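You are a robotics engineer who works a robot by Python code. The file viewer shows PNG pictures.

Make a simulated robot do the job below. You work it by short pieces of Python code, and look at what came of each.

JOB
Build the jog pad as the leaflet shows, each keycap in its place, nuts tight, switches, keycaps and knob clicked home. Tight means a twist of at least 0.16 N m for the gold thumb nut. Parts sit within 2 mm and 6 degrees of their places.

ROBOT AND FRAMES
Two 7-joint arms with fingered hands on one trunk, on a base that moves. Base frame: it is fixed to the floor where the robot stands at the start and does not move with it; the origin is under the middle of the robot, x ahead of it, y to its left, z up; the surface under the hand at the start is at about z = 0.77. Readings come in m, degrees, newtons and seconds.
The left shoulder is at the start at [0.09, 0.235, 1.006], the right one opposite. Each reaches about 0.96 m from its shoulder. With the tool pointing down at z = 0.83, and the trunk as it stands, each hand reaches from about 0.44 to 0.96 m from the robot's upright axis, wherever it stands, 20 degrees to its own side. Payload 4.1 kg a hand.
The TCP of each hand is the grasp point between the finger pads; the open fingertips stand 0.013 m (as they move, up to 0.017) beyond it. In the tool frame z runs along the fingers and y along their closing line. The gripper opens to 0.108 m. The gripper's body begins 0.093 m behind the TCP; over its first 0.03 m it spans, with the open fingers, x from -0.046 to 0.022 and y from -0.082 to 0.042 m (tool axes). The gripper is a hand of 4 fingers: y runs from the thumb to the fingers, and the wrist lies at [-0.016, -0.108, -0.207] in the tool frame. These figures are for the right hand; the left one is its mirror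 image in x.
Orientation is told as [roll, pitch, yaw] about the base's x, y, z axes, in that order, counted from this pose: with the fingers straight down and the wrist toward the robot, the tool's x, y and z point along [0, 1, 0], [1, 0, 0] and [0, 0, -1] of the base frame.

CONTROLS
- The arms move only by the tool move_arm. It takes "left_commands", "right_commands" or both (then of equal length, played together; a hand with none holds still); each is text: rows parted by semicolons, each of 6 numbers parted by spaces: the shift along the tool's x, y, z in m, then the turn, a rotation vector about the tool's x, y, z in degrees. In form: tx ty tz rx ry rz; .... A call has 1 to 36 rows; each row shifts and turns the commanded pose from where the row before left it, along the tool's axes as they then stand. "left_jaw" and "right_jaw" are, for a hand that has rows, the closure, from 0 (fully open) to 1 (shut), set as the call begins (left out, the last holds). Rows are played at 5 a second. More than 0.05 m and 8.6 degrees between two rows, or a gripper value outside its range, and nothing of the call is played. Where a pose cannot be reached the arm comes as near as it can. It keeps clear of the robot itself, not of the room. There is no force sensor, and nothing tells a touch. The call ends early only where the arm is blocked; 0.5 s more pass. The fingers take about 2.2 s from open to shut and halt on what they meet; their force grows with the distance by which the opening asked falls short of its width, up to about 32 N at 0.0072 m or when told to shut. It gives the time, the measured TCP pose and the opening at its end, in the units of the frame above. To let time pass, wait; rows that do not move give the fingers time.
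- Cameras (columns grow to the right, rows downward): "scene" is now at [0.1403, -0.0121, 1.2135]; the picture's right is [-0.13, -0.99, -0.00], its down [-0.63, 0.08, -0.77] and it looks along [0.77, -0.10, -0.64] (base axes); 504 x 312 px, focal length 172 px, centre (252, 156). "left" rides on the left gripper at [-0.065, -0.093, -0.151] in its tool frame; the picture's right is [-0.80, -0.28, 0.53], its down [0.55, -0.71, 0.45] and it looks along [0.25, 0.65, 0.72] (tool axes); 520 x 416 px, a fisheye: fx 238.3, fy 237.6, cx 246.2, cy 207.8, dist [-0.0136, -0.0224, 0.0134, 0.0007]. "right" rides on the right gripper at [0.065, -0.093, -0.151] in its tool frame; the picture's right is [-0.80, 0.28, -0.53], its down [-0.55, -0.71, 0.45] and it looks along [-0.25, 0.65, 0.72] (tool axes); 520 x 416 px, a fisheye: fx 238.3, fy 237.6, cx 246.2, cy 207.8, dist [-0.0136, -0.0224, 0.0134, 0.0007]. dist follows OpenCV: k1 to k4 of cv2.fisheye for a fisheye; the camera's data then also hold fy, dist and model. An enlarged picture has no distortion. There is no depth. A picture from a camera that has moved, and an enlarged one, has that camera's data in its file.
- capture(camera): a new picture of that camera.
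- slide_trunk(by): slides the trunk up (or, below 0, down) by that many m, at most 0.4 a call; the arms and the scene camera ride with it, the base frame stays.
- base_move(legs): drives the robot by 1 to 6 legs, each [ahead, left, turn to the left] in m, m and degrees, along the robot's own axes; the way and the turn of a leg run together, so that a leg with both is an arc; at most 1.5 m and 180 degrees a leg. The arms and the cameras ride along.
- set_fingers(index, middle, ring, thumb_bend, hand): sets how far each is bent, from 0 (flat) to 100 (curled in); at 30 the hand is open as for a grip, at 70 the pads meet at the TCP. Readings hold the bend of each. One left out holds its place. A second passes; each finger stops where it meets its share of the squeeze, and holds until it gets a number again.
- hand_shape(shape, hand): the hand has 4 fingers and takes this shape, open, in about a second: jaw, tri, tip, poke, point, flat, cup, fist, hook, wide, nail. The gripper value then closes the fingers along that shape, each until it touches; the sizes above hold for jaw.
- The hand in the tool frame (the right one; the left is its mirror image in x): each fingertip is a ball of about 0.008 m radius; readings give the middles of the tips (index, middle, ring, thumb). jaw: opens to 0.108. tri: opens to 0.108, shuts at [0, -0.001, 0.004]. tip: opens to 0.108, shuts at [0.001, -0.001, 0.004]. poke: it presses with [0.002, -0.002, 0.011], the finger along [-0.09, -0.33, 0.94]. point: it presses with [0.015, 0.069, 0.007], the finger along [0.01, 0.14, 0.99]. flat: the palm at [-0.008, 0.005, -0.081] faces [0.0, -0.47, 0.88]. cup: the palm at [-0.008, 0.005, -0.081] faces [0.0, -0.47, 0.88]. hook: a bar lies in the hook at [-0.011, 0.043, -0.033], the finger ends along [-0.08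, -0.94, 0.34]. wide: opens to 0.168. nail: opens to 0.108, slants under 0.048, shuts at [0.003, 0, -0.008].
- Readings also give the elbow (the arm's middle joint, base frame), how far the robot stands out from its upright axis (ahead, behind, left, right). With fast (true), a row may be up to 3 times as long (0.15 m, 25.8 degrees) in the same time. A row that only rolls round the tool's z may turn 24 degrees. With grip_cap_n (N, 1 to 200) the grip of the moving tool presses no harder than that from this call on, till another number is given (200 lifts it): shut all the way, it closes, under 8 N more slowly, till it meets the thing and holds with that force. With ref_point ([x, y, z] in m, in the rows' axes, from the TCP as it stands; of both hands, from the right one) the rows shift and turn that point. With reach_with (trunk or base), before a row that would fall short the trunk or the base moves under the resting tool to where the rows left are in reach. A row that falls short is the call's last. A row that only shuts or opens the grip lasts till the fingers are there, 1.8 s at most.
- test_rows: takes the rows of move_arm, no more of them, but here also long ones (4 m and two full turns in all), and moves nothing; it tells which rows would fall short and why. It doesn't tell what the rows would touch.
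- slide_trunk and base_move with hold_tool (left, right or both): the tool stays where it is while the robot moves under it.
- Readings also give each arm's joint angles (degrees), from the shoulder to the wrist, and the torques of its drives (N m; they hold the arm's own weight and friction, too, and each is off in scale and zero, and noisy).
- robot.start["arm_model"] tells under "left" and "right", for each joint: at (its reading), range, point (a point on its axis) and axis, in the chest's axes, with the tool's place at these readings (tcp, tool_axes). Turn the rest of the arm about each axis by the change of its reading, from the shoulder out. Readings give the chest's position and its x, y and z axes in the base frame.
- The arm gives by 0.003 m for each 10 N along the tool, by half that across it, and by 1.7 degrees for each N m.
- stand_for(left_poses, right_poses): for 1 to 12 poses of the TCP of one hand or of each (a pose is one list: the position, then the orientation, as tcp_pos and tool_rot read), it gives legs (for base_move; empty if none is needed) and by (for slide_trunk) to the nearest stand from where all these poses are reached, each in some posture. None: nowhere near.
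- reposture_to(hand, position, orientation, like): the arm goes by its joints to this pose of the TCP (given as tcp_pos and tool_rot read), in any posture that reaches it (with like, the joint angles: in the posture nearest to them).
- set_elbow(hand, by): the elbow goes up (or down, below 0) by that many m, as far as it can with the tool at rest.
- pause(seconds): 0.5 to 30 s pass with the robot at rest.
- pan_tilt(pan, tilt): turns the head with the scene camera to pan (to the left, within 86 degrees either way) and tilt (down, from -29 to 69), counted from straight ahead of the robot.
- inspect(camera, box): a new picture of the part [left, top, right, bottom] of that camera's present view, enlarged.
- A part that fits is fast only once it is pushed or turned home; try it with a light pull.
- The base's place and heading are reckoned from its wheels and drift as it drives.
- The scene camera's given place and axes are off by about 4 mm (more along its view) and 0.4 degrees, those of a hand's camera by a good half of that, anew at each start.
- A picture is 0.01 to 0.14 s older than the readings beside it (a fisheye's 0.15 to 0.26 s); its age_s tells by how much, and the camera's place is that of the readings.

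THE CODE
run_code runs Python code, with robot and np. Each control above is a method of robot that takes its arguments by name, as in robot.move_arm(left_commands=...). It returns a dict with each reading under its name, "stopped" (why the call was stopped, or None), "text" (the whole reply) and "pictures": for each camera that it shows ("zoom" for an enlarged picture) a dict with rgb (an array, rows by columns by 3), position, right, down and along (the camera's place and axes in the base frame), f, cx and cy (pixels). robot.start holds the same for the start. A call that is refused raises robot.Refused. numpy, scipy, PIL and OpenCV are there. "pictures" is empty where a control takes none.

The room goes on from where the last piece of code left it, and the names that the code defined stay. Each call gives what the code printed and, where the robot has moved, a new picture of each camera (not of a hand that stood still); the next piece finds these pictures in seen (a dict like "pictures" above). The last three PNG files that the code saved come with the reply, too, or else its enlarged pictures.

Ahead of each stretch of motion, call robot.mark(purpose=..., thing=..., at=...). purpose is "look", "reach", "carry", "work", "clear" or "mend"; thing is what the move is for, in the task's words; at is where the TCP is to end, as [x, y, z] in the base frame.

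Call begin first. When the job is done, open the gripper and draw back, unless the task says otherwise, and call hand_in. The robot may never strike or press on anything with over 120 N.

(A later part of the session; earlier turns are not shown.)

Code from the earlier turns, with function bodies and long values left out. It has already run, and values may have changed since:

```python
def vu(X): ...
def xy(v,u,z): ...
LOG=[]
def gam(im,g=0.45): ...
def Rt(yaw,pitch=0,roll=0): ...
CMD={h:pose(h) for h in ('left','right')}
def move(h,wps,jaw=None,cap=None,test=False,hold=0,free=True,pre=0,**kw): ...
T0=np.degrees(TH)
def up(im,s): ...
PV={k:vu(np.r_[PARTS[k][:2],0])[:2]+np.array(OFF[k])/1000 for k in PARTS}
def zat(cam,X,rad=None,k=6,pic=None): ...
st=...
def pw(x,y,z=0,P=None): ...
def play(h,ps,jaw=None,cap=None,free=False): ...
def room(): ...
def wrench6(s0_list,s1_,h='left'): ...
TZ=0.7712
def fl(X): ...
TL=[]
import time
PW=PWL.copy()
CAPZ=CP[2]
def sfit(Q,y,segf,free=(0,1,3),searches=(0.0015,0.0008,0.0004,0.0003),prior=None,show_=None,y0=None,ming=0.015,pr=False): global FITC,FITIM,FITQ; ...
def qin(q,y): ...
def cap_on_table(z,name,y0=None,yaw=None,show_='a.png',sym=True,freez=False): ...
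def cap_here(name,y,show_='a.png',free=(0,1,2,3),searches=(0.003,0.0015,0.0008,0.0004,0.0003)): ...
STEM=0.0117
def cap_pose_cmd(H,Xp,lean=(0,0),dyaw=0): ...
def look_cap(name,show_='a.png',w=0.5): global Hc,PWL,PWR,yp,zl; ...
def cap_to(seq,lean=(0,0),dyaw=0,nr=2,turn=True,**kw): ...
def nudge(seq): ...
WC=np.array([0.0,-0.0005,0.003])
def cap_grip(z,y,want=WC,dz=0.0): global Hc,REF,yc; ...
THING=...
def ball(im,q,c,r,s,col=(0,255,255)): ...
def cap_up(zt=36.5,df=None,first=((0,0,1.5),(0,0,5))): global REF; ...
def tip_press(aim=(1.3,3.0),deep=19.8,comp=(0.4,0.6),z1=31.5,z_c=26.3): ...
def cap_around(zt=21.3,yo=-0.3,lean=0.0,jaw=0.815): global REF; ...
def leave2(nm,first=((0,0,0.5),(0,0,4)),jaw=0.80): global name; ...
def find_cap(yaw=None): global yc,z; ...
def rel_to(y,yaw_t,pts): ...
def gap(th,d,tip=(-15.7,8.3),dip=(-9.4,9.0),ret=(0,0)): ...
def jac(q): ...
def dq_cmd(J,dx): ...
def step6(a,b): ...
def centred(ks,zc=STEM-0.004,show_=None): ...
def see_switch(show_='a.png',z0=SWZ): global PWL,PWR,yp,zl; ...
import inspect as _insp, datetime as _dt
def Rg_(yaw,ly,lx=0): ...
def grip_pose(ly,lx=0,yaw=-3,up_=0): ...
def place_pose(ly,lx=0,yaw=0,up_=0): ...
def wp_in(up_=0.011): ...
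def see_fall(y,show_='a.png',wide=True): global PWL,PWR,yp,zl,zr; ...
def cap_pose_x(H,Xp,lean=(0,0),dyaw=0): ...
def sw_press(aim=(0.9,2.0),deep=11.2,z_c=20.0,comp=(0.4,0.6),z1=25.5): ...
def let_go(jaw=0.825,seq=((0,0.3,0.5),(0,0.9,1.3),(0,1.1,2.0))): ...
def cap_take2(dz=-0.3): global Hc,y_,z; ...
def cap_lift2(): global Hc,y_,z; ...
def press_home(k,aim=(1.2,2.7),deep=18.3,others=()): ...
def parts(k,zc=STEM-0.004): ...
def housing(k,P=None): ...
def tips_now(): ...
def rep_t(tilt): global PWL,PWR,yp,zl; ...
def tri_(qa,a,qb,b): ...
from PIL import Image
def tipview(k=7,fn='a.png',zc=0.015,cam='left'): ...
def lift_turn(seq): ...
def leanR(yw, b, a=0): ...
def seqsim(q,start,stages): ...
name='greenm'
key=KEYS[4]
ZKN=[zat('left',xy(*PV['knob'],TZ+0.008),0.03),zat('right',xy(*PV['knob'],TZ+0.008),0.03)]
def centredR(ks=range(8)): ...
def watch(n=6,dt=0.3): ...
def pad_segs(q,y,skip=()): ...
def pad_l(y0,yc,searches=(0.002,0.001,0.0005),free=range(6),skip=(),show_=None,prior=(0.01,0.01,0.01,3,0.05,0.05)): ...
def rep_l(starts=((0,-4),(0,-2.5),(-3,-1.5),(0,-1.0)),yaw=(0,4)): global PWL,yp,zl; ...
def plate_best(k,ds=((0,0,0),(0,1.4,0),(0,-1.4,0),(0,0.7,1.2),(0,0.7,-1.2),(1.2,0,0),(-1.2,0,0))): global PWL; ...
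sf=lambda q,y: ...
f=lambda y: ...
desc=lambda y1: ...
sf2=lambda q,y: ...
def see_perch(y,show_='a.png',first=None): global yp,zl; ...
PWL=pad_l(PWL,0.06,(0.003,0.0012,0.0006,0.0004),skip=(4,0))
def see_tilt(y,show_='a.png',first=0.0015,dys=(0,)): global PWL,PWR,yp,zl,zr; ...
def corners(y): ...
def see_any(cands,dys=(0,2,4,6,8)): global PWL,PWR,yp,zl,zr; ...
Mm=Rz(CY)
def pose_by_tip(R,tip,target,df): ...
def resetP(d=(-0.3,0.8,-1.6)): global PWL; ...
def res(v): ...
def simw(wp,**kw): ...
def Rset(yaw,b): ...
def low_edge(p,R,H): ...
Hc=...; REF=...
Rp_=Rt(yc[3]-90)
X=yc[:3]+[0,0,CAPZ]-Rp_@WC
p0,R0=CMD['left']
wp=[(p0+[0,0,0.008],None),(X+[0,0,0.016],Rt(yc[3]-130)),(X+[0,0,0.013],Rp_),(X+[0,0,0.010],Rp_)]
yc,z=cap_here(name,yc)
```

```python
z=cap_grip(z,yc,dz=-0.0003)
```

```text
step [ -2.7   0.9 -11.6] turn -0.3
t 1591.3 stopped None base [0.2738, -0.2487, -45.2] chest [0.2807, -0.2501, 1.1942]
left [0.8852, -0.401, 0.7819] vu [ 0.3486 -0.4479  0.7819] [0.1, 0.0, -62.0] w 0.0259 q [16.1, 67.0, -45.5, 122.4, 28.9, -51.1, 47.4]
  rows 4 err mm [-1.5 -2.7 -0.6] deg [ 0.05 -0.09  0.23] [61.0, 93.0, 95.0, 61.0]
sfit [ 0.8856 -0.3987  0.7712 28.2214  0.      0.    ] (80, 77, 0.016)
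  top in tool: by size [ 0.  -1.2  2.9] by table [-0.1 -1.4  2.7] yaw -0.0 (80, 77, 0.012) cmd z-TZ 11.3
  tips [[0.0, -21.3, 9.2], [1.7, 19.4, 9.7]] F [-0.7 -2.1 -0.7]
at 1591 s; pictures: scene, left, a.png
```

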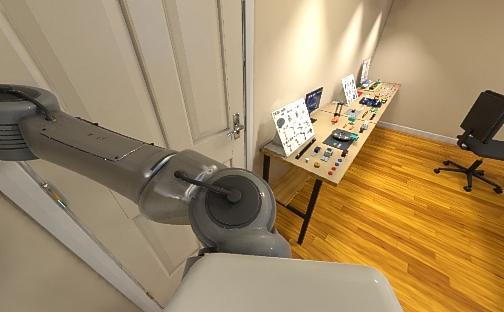

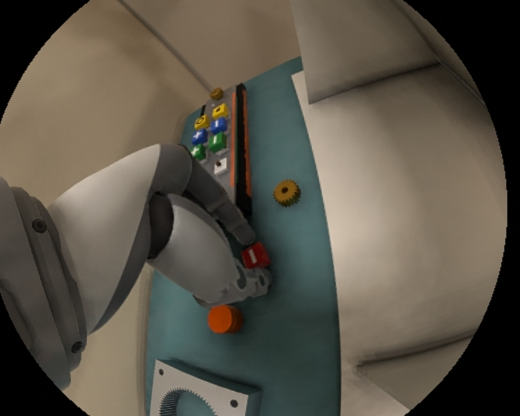

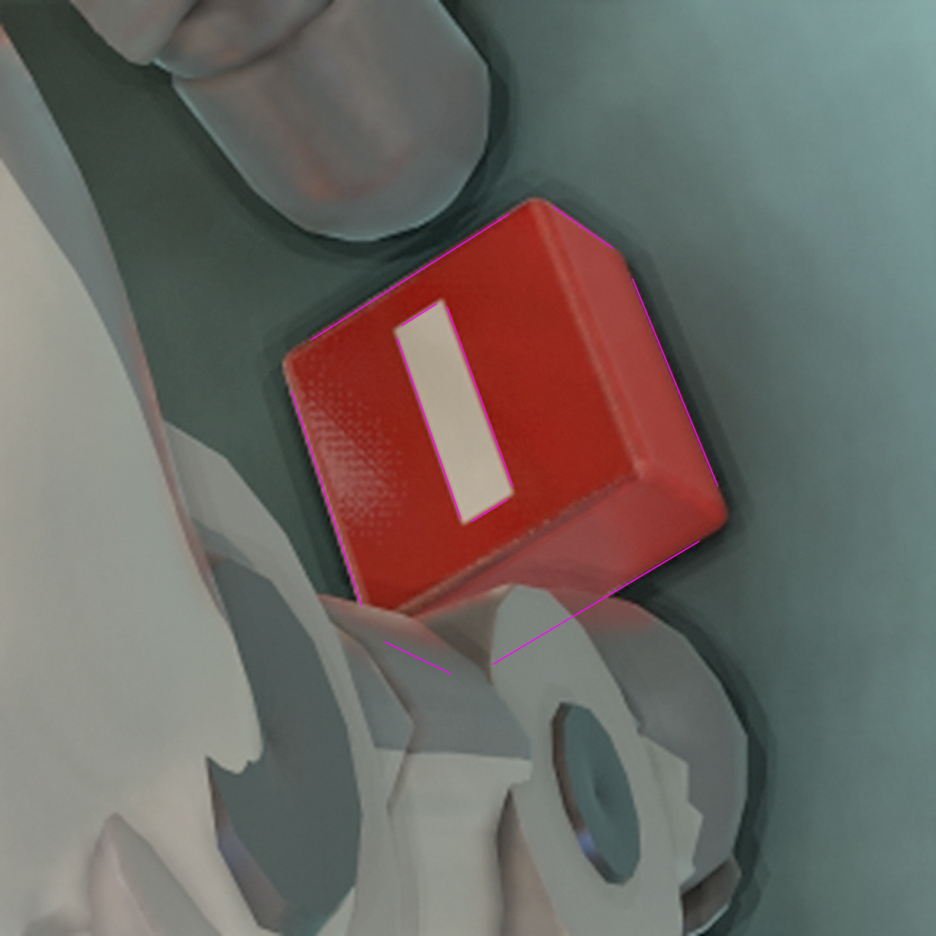

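```python
cap_take2(-0.2)
if 1.8<Hc[0][2]*1000<3.8 and abs(Hc[0][0])<0.0015: cap_lift2()
```

```text
t 1592.8 stopped None base [0.2738, -0.2487, -45.2] chest [0.2807, -0.2501, 1.1942]
left [0.8853, -0.4011, 0.782] vu [ 0.3486 -0.448   0.782 ] [0.1, -0.1, -62.0] w 0.0163 q [16.1, 67.0, -45.5, 122.4, 28.9, -51.0, 47.4]
  rows 5 err mm [-1.4 -2.8 -0.3] deg [-0.04 -0.14  0.23] [63.0, 97.0, 99.0, 65.0]
  top in tool [0.1 0.1 2.3] yaw 0.2 axis in tool [0.6 1.7] (66, 62, 0.024) tips [[-0.4, 16.6, 3.5], [0.8, -14.7, 2.6]]
  tips [[-0.6, -16.6, 9.2], [0.8, 14.7, 9.2]] above table 0.5 F [-0.5 -1.2 -0.1]
t 1593.9 stopped None base [0.2738, -0.2487, -45.2] chest [0.2808, -0.2501, 1.1942]
left [0.8861, -0.3997, 0.7876] vu [ 0.3496 -0.4467  0.7876] [0.0, 0.1, -62.0] w 0.0154 q [16.4, 67.5, -45.3, 123.1, 29.5, -51.5, 47.5]
  rows 3 err mm [-0.6 -1.4 -0.7] deg [0.09 0.05 0.23] [64.0, 100.0, 100.0, 65.0]
  top in tool [-0.  -0.3  2.3] yaw -0.0 axis in tool [0.5 0.8] (66, 59, 0.026) tips [[-0.3, 14.8, 3.7], [-0.5, -15.2, 3.4]]
  tips [[-0.3, -15.1, 8.7], [-0.5, 14.9, 8.5]] above table 6.6
at 1594 s; pictures: scene, left, a.png
```

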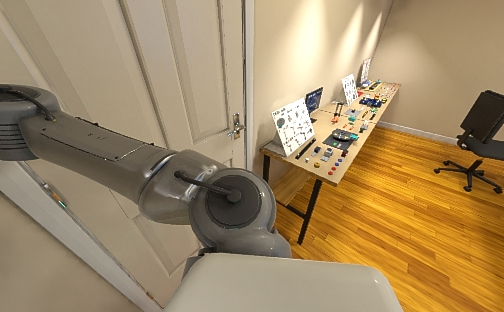

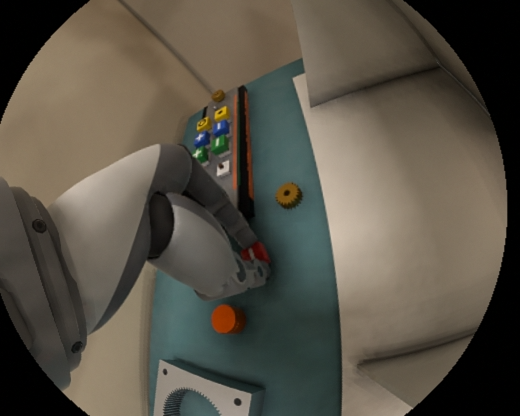

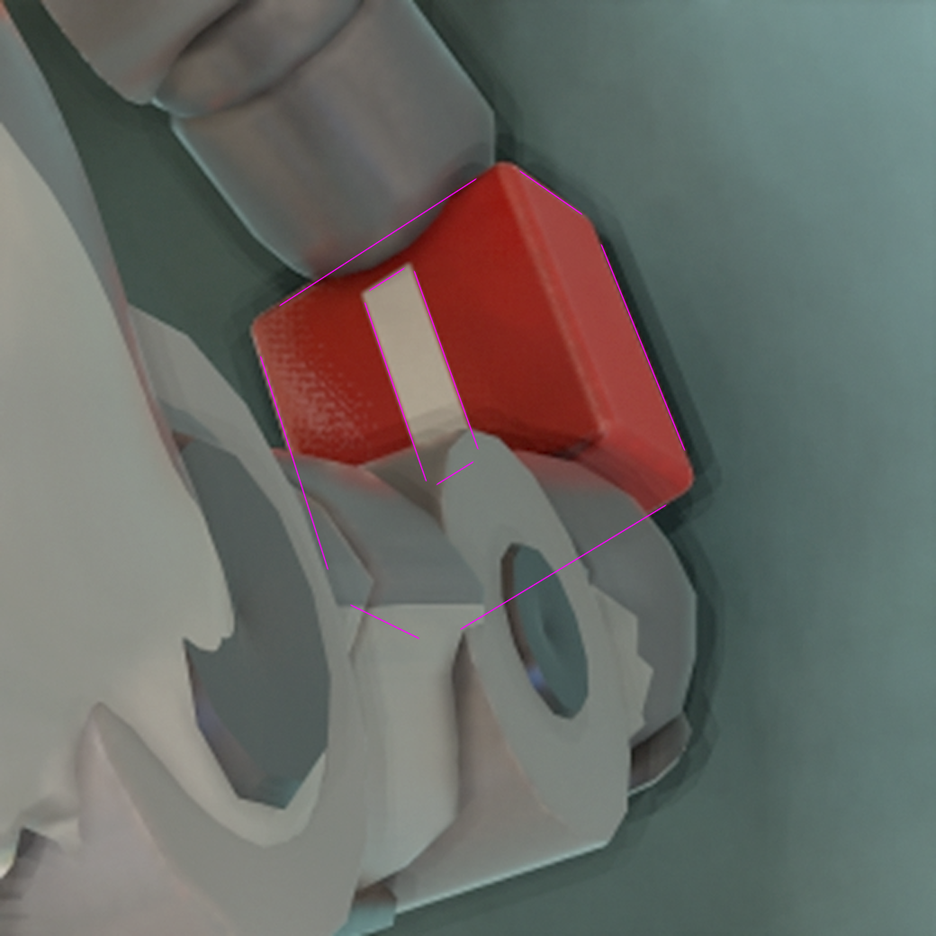

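```python
df=np.array([0.1,-1.8,1.2]);pg,Rg=cap_pose_cmd(Hc,[*key,STEM+0.0055],(0,13));pg=pg-Mm@df/1000;p0,R0=CMD['left']
wp=[(p0+[0,0,0.034],R0),(pg+[0,0,0.010]+Mm[:,1]*0.004,Rg),(pg,Rg)];t,o=simw(wp,v=0.02,w=5,blend=0.012);print(t)
robot.mark(purpose='carry',thing=THING[name],at=fl(pw(*key,0.022)))
move('left',wp,v=0.02,w=5,blend=0.012,free=False); REF=[LOG[-1]]; time.sleep(0.5); resetP((-0.3,0.8,-1.5)); plate_best(4); look_cap(name)
```

```text
rows 9 worst (0.012, 'g1', 2, 0) end [ 28  65 -50 111  43 -30  25]
t 1596.2 stopped None base [0.2738, -0.2487, -45.2] chest [0.2787, -0.2489, 1.197]
left [0.93, -0.4909, 0.8169] vu [ 0.3811 -0.5429  0.8169] [0.4, -13.7, -79.6] w 0.0157 q [27.6, 65.4, -50.2, 110.5, 42.4, -29.4, 25.3]
  rows 9 err mm [-0.7 -0.7  1. ] deg [-0.02  0.1   0.2 ] [64.0, 100.0, 100.0, 65.0]
  CAP [0.09 2.42 7.24] yaw -0.0 axis [ 0.1 12.3] | mono [0.17 2.25 7.07] (66, 62, 0.03) right dx,dy [-0.35  0.36] (60, 48, 0.051) dz 0.36 top in tool [-0.1 -0.6  1.8] pad (633, 522, 0.05)
  F [0. 0. 0.] tips [[-15.0, 49.1, 30.4], [-15.3, 78.3, 23.6]]
  tool in plate [-14.76  64.35  30.53] cmd [-15.09  64.3   27.91] diff [0.34 0.04 2.63] PWL [-0.74 -0.58 -2.58] [10.35 -0.09  0.18]
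at 1596 s; pictures: scene, left, a.png
```

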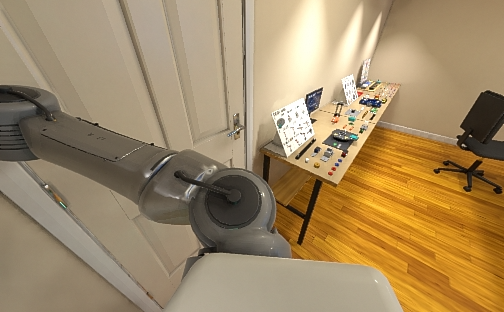

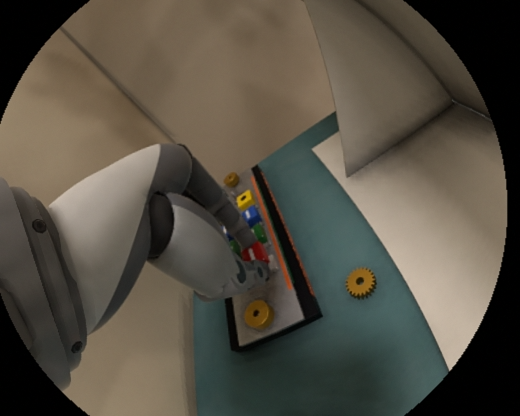

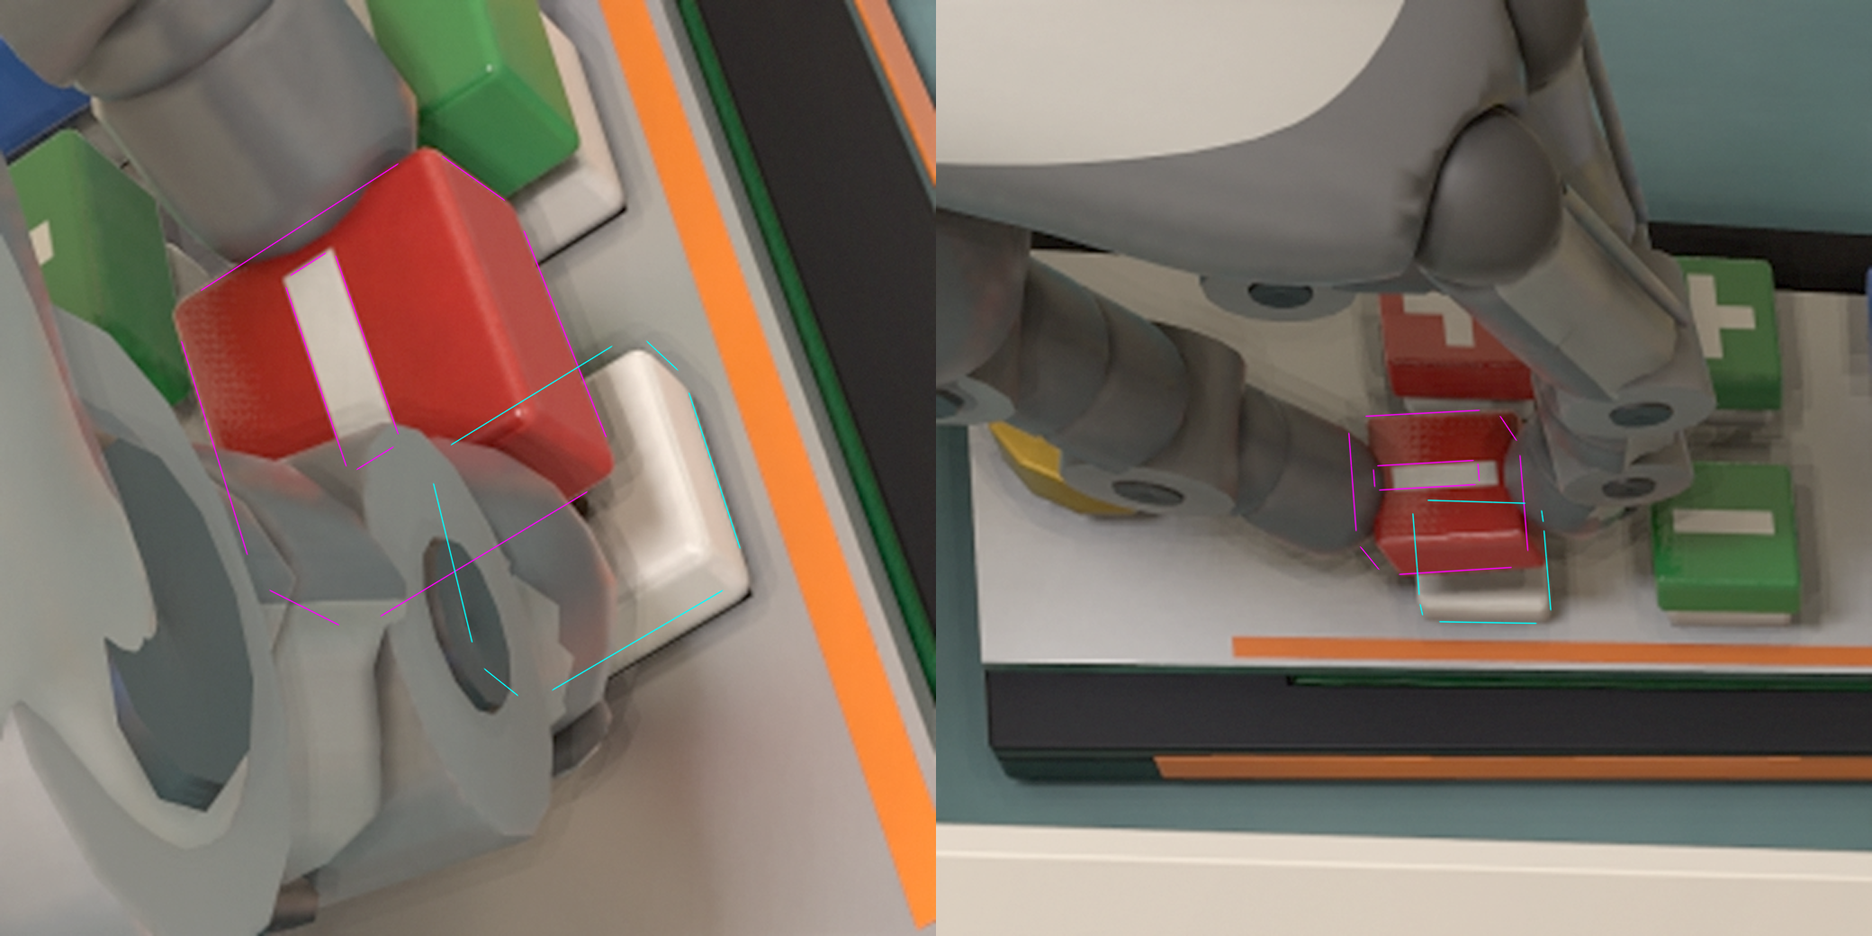

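```python
def plate_multi(k,ds):
    global PWL
    out=[]
    for d in ds:
        resetP(d);P=pad_l(PWL.copy(),key[1],(0.0012,0.001,0.0006,0.0004),skip=(k,));out.append((FITQ[1],FITQ,P));print(d,FITQ,np.round(Mm.T@(P[:3]-PW[:3])*1000,2),np.round(P[3:],2))
    PWL=max(out,key=lambda a:a[0])[2]
plate_multi(4,[(-0.3,0.8,-1.5),(-0.3,1.8,-1.5),(-0.3,2.8,-1.5),(-0.3,1.8,-0.3),(-0.3,1.8,-2.7),(0.7,1.8,-1.5),(-1.3,1.5,-1.5)])
look_cap(name);housing(4);housing(5)
```

```text
(-0.3, 0.8, -1.5) (621, 615, 0.068) [-0.96  0.8  -1.82] [10.31  0.05 -0.1 ]
(-0.3, 1.8, -1.5) (623, 612, 0.056) [-1.05  0.85 -1.85] [10.27  0.11 -0.05]
(-0.3, 2.8, -1.5) (608, 572, 0.064) [-1.4   2.56 -0.98] [10.15  0.25 -0.38]
(-0.3, 1.8, -0.3) (624, 586, 0.048) [-1.02  0.81 -1.89] [10.28  0.08 -0.04]
(-0.3, 1.8, -2.7) (612, 600, 0.061) [-0.97  0.83 -1.79] [10.31  0.   -0.11]
(0.7, 1.8, -1.5) (292, 99, 0.285) [ 0.09  0.27 -1.76] [ 8.71 -0.57  0.01]
(-1.3, 1.5, -1.5) (624, 607, 0.055) [-1.03  0.85 -1.86] [10.28  0.09 -0.03]
  CAP [0.63 1.39 6.13] yaw 0.1 axis [ 0.1 11.9] | mono [0.12 2.4  7.19] (66, 62, 0.029) right dx,dy [-0.12 -2.13] (72, 69, 0.047) dz -2.13 top in tool [0.4 0.2 3.2] pad (633, 502, 0.047)
  F [0. 0. 0.] tips [[-15.0, 49.1, 30.5], [-15.3, 78.3, 23.6]]
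  tool in plate [-14.75  64.35  30.55] cmd [-15.09  64.3   27.91] diff [0.34 0.05 2.65] PWL [-0.73 -0.59 -2.58] [10.36 -0.11  0.17]
4 housing [-0.01  1.17] (20, 19, 0.006)
5 housing [0.01 0.93] (17, 17, 0.003)
at 1596 s; pictures: a.png
```

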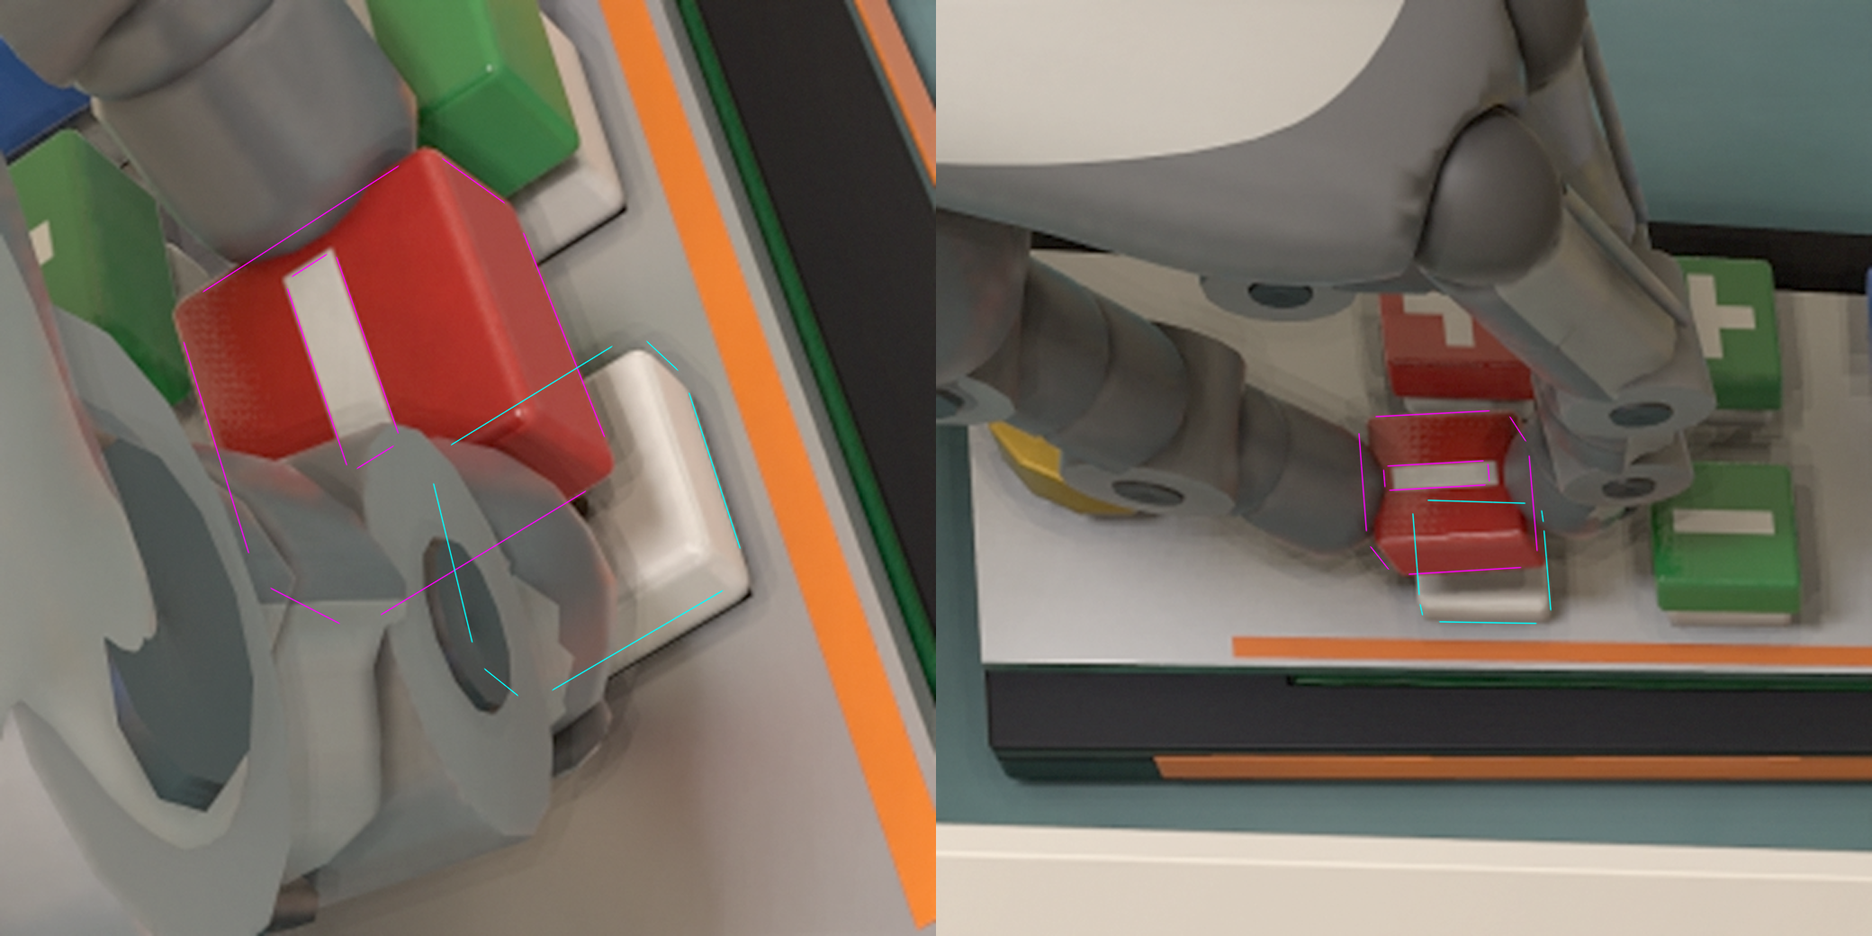

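```python
src=_insp.getsource(look_cap).replace("P=PWL.copy();P[4:]=0;PWL=pad_l(P,key[1],(0.004,0.0012,0.0006,0.0004),skip=(KEYS.index(key),));f1=FITQ;","plate_best(KEYS.index(key),ds=((0,0,0),(0,1.2,0),(0,-1.2,0)));f1=FITQ;")
exec(src);resetP((-1,0.85,-1.85));Hc=(np.array([0,-0.0003,0.0023]),Hc[1]);look_cap(name);housing(4);housing(5)
```

```text
CAP [0.45 0.56 6.36] yaw 0.1 axis [ 0.  11.9] | mono [0.33 0.79 6.61] (66, 62, 0.031) right dx,dy [-0.03 -0.49] (74, 68, 0.05) dz -0.49 top in tool [ 0.1 -0.4  2.3] pad (638, 507, 0.057)
  F [0. 0. 0.] tips [[-14.9, 47.5, 29.9], [-15.1, 76.8, 23.2]]
  tool in plate [-14.63  62.81  30.08] cmd [-15.09  64.3   27.91] diff [ 0.47 -1.5   2.18] PWL [-1.02  0.81 -1.88] [10.27  0.03 -0.07]
4 housing [0.01 0.11] (20, 19, 0.006)
5 housing [0.02 0.09] (16, 16, 0.003)
at 1596 s; pictures: a.png
```

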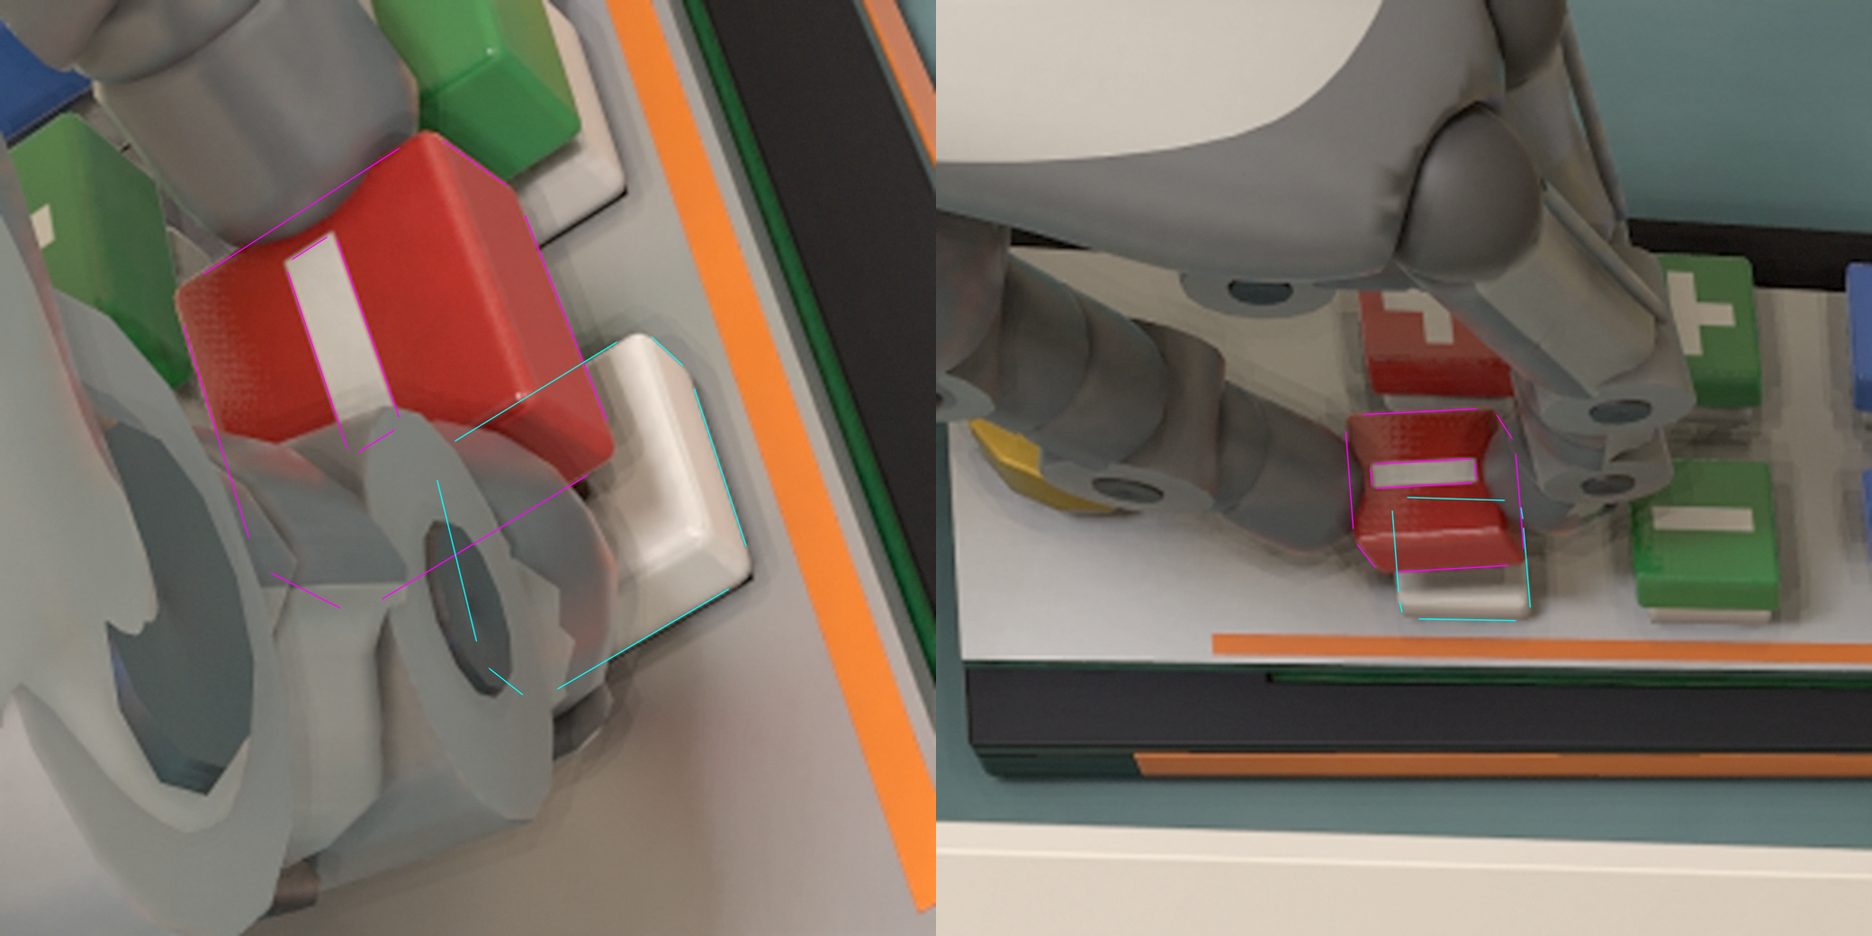

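```python
cap_to([(0.1,0.2,4),(0,0.1,2),(0,0.1,1.2)],lean=(0,13));time.sleep(0.5);look_cap(name)
```

```text
t 1597.3 stopped None base [0.2738, -0.2487, -45.2] chest [0.2788, -0.249, 1.1969]
left [0.9301, -0.4921, 0.8112] vu [ 0.381  -0.5441  0.8112] [0.6, -14.6, -79.6] w 0.0157 q [26.6, 64.7, -49.7, 109.9, 41.3, -28.2, 25.2]
  rows 3 err mm [-0.2 -1.5  0.5] deg [ 0.05 -0.06  0.33] [64.0, 100.0, 100.0, 65.0]
  CAP [-25.75  35.43  84.05] yaw 0.2 axis [-0.5 12.1] | mono [-25.92  35.75  84.38] (35, 34, 0.019) right dx,dy [ 1.11 -0.72] (11, 3, 0.464) dz -0.65 top in tool [ 0.2 -0.2  2.7] pad (283, 268, 0.017)
  F [-1.  -0.5 -0.2] tips [[-41.3, 82.7, 108.1], [-41.6, 111.9, 101.2]]
  tool in plate [-41.09  97.94 108.13] cmd [-15.54  64.04  22.71] diff [-25.55  33.91  85.42] PWL [ 25.22 -37.1  -83.01] [10.01  0.68 -0.55]
at 1597 s; pictures: scene, left, a.png
```

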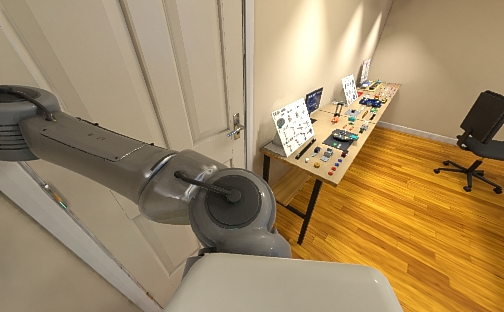

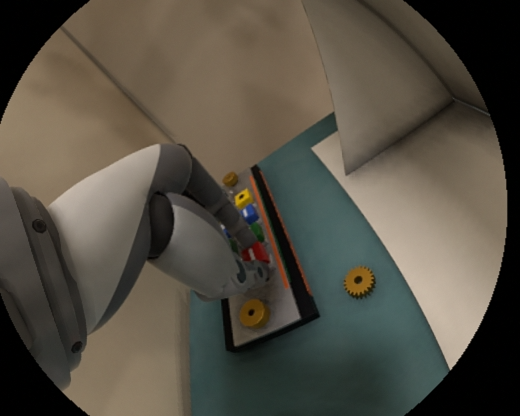

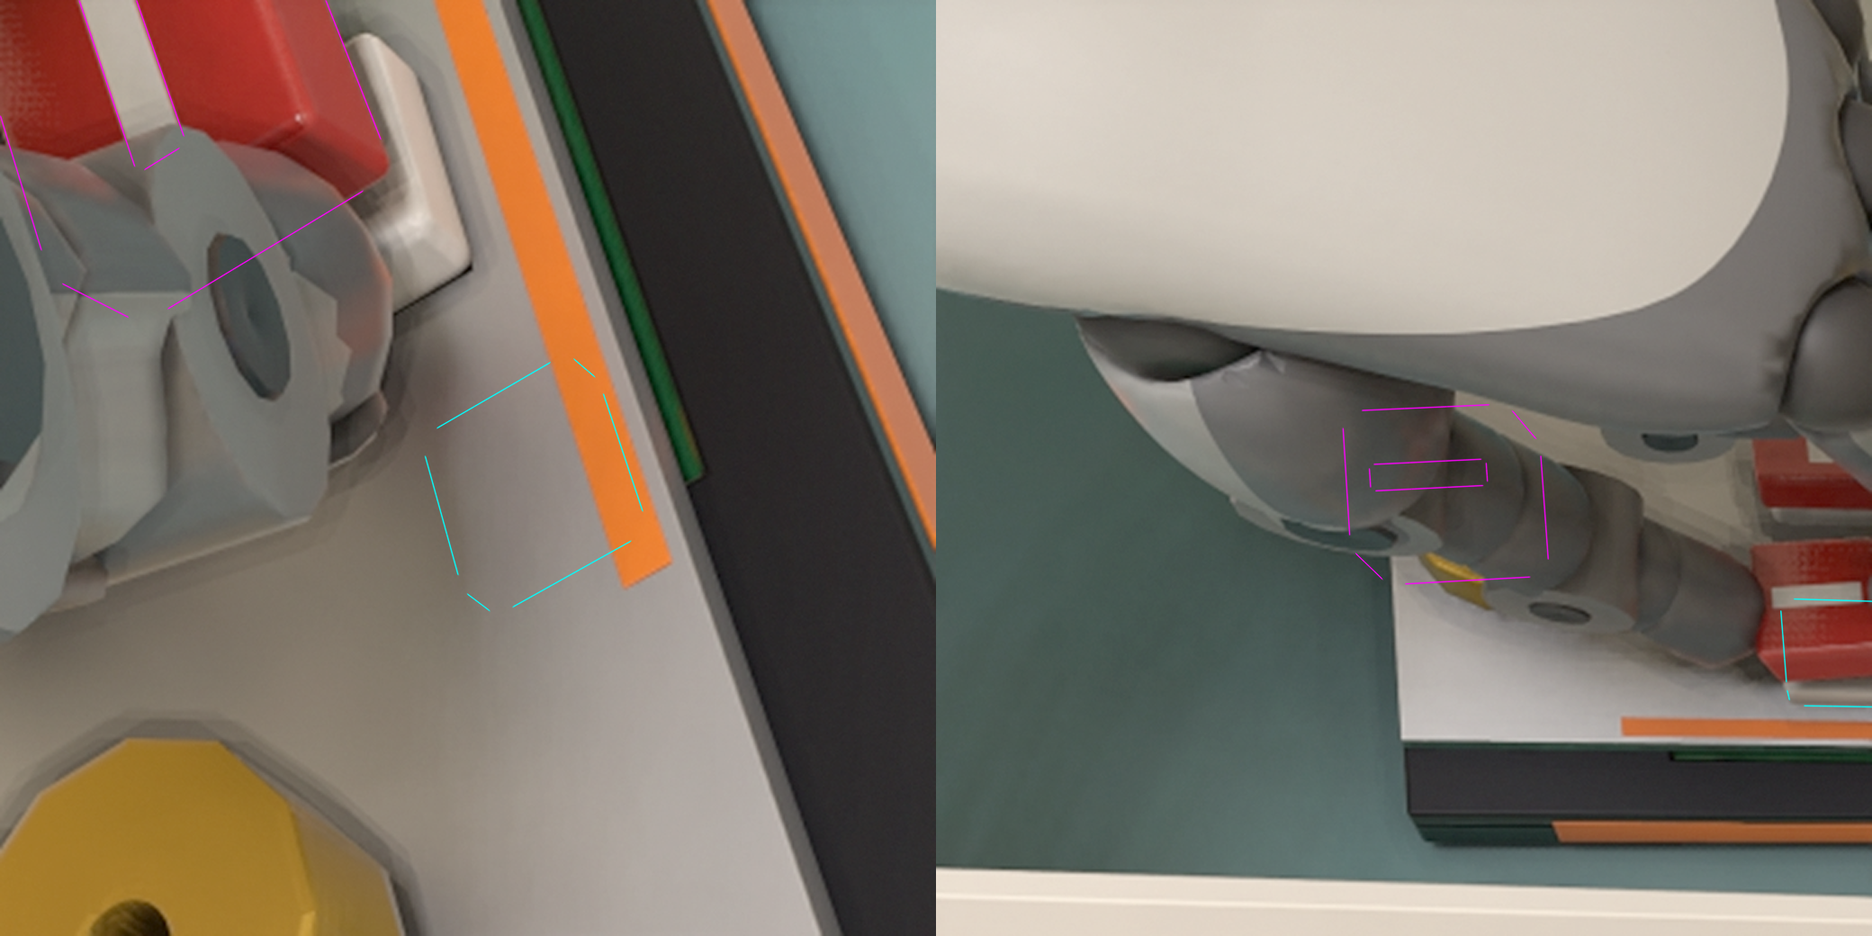

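```python
PG=np.array([-0.6,0.8,-1.8])
def plate_best(k,ds=None):
    global PWL,PG,FITQ
    best=None
    for d in ((0,0,0),(0,1.3,0),(0,-1.3,0),(1.1,0,0),(-1.1,0,0),(1.1,1.3,0),(1.1,-1.3,0),(-1.1,1.3,0),(-1.1,-1.3,0),(2.2,0,0),(-2.2,0,0)):
        resetP(PG+d)
        try: P=pad_l(PWL.copy(),key[1],(0.0012,0.001,0.0006,0.0004),skip=(k,))
        except Exception as e: continue
        o=Mm.T@(P[:3]-PW[:3])*1000
        if np.abs(o-[-0.5,0.8,-1.8]).max()>4.5 or abs(P[3]-10.28)>0.5: continue
        sc=FITQ[1]*(1-min(0.5,(abs(P[4])+abs(P[5]))*0.25))
        if best is None or sc>best[0]: best=(sc,P,FITQ,o)
        if best[2][1]>0.93*best[2][0] and best[2][0]>450 and abs(best[1][4])+abs(best[1][5])<0.3 and d==(0,-1.3,0): break
    PWL=best[1];FITQ=best[2];PG=best[3]
TL.pop();Hc=(np.array([0.0001,-0.0004,0.0023]),Hc[1]);look_cap(name);housing(4);housing(5)
```

```text
CAP [-0.03 -0.41  1.3 ] yaw 0.1 axis [-0.  12.8] | mono [-0.14 -0.19  1.52] (66, 62, 0.028) right dx,dy [-0.02 -0.45] (73, 64, 0.063) dz -0.44 top in tool [ 0.1 -0.4  2.4] pad (626, 611, 0.053)
  F [-1.  -0.5 -0.2] tips [[-15.4, 46.7, 25.2], [-15.6, 75.9, 18.0]]
  tool in plate [-15.13  61.98  25.08] cmd [-15.54  64.04  22.71] diff [ 0.42 -2.05  2.37] PWL [ 0.8   0.02 -0.46] [10.22  0.14  0.  ]
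4 housing [-0.    0.14] (15, 15, 0.005)
5 housing [0.   0.13] (14, 14, 0.003)
at 1597 s; pictures: a.png
```

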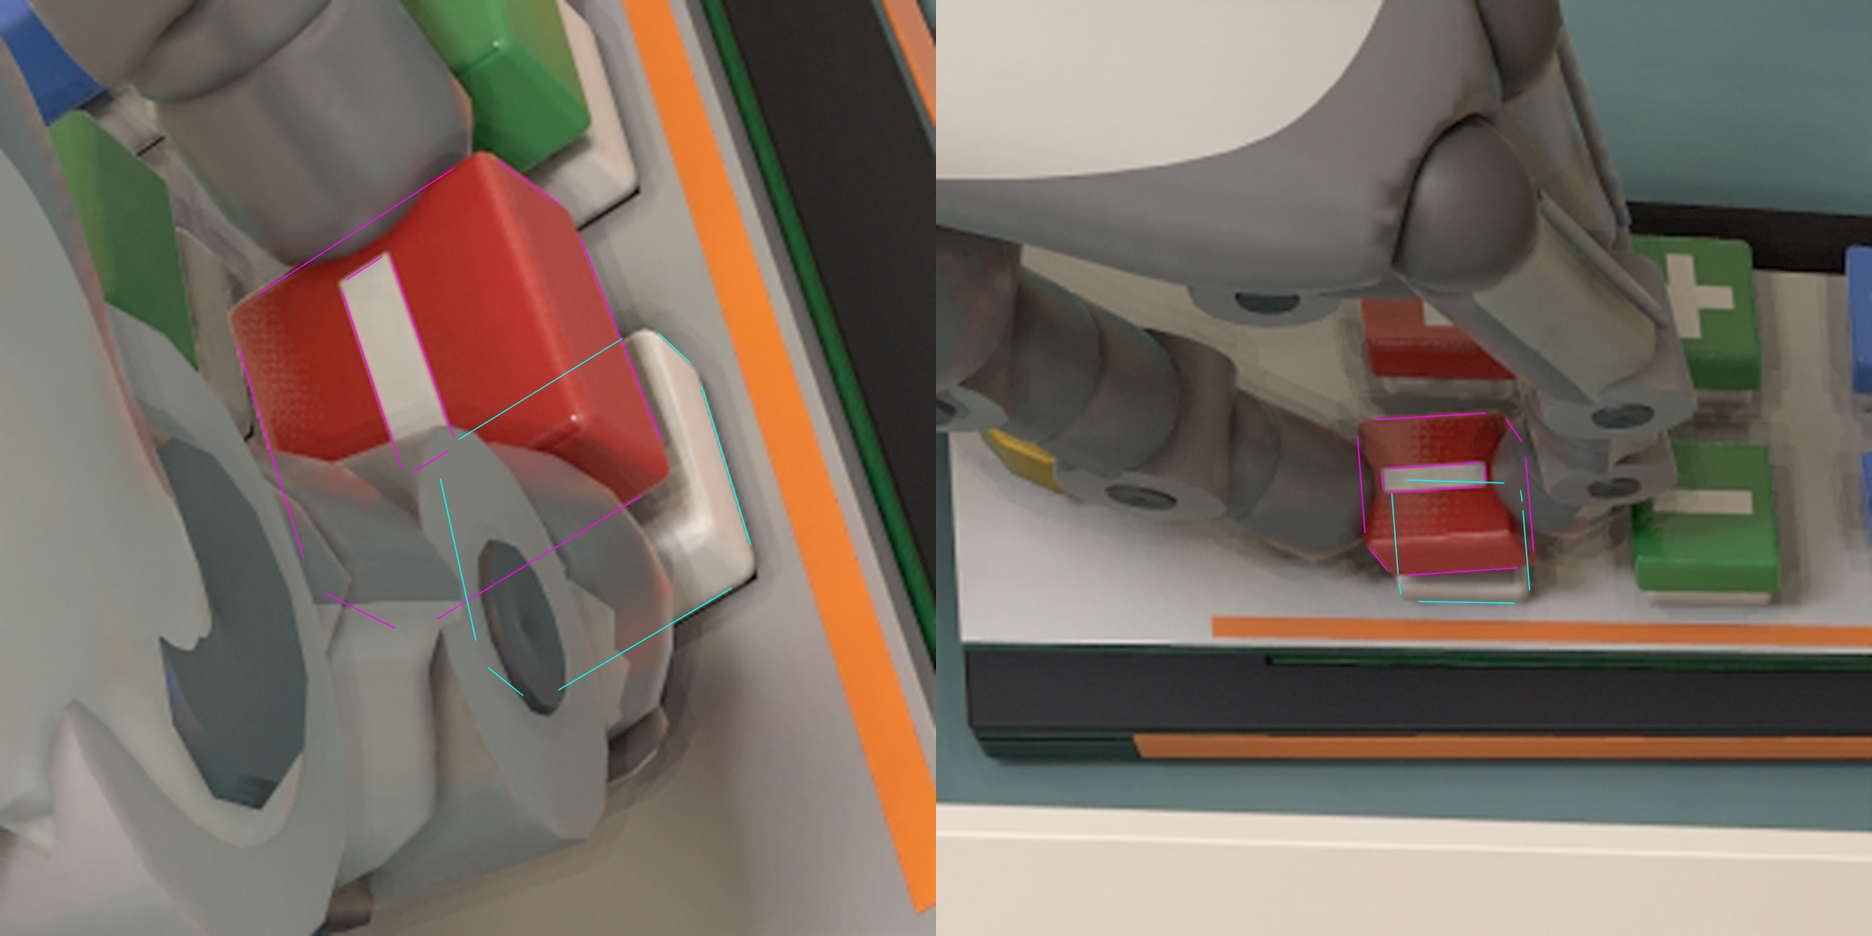

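```python
cap_to([(0,0.2,0.1),(0,0.3,-1.2),(0,0.3,-1.6)],lean=(0,13),turn=False);time.sleep(0.5);look_cap(name)
```

```text
t 1598.4 stopped None base [0.2738, -0.2487, -45.2] chest [0.2787, -0.249, 1.197]
left [0.9295, -0.4912, 0.809] vu [ 0.3805 -0.5432  0.809 ] [0.6, -14.6, -79.6] w 0.015 q [26.3, 64.5, -49.7, 109.8, 41.1, -28.1, 25.2]
  rows 3 err mm [-0.7 -1.4  1.2] deg [ 0.05 -0.06  0.33] [64.0, 100.0, 100.0, 66.0]
  CAP [-0.09 -0.32 -0.88] yaw -0.3 axis [-0.6 11.6] | mono [-0.21 -0.08 -0.64] (66, 62, 0.027) right dx,dy [ 0.03 -0.49] (74, 65, 0.06) dz -0.48 top in tool [ 0.2 -0.   2.3] pad (632, 624, 0.058)
  F [-1.6 -2.4  0. ] tips [[-14.8, 45.6, 22.4], [-15.2, 75.0, 15.9]]
  tool in plate [-15.45  62.23  22.73] cmd [-15.51  64.75  19.81] diff [ 0.06 -2.52  2.92] PWL [-0.7   1.59 -1.92] [10.34  0.03 -0.09]
at 1598 s; pictures: scene, a.png
```

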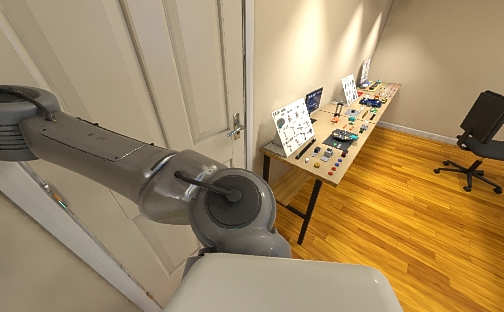

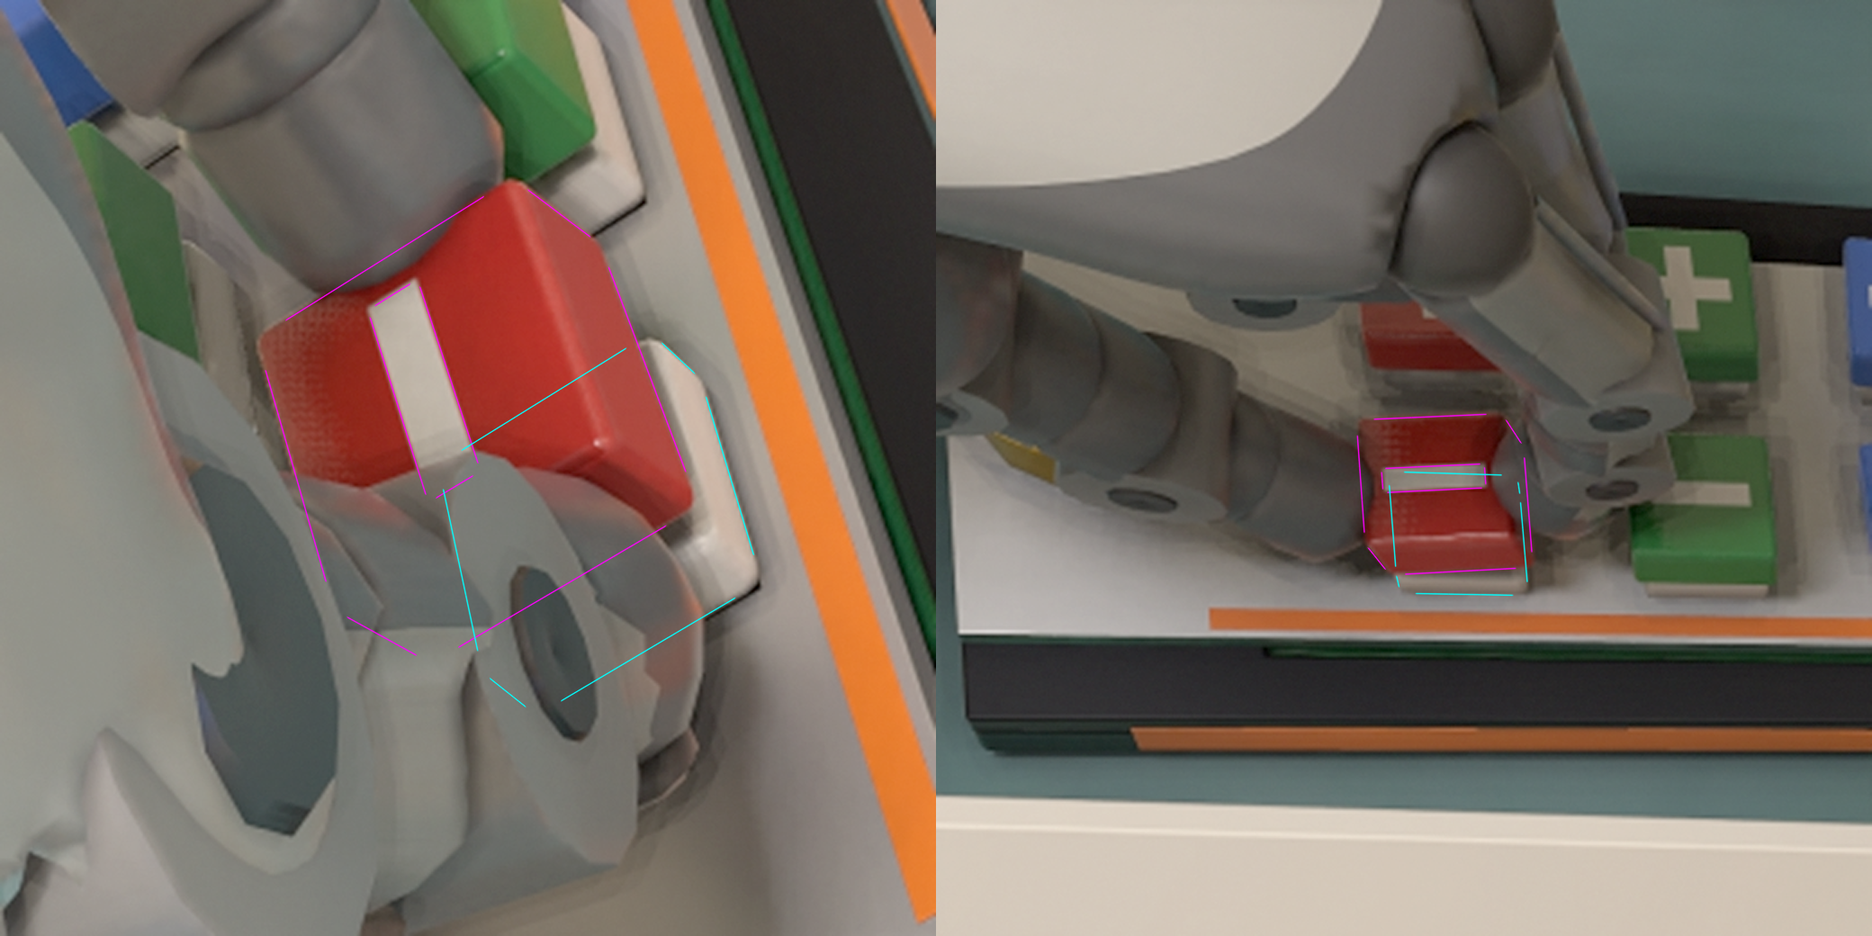

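```python
let_go(jaw=0.80,seq=((0,0.6,0.3),(0,1.3,1.2),(0,1.4,1.7)))
```

```text
t 1599.7 stopped None base [0.2738, -0.2487, -45.2] chest [0.2787, -0.249, 1.197]
left [0.9298, -0.4905, 0.8102] vu [ 0.3809 -0.5425  0.8102] [0.6, -14.6, -79.6] w 0.0209 q [26.2, 64.8, -49.6, 110.0, 41.1, -28.0, 25.2]
  rows 3 err mm [-0.2 -2.   0.7] deg [ 0.05 -0.06  0.33] [60.0, 100.0, 100.0, 63.0]
  cap 4 [ 0.35 -0.44 -2.26] yaw -4.8 axis [1.3 7.2] (167, 127, 0.068)
  tool in plate [-16.14  65.77  23.19] cmd [-15.51  66.15  21.51] diff [-0.63 -0.37  1.68] PWL [ 0.54 -1.01 -1.27] [10.43 -0.18  0.14]
  tips [[0.1, -14.5, 25.0], [-0.7, 21.5, 16.1]] F [-1.2 -0.6 -0.3]
[[1.2, 20.1, 3.4], [0.5, -17.0, 2.9]]
at 1600 s; pictures: scene, left, a.png
```

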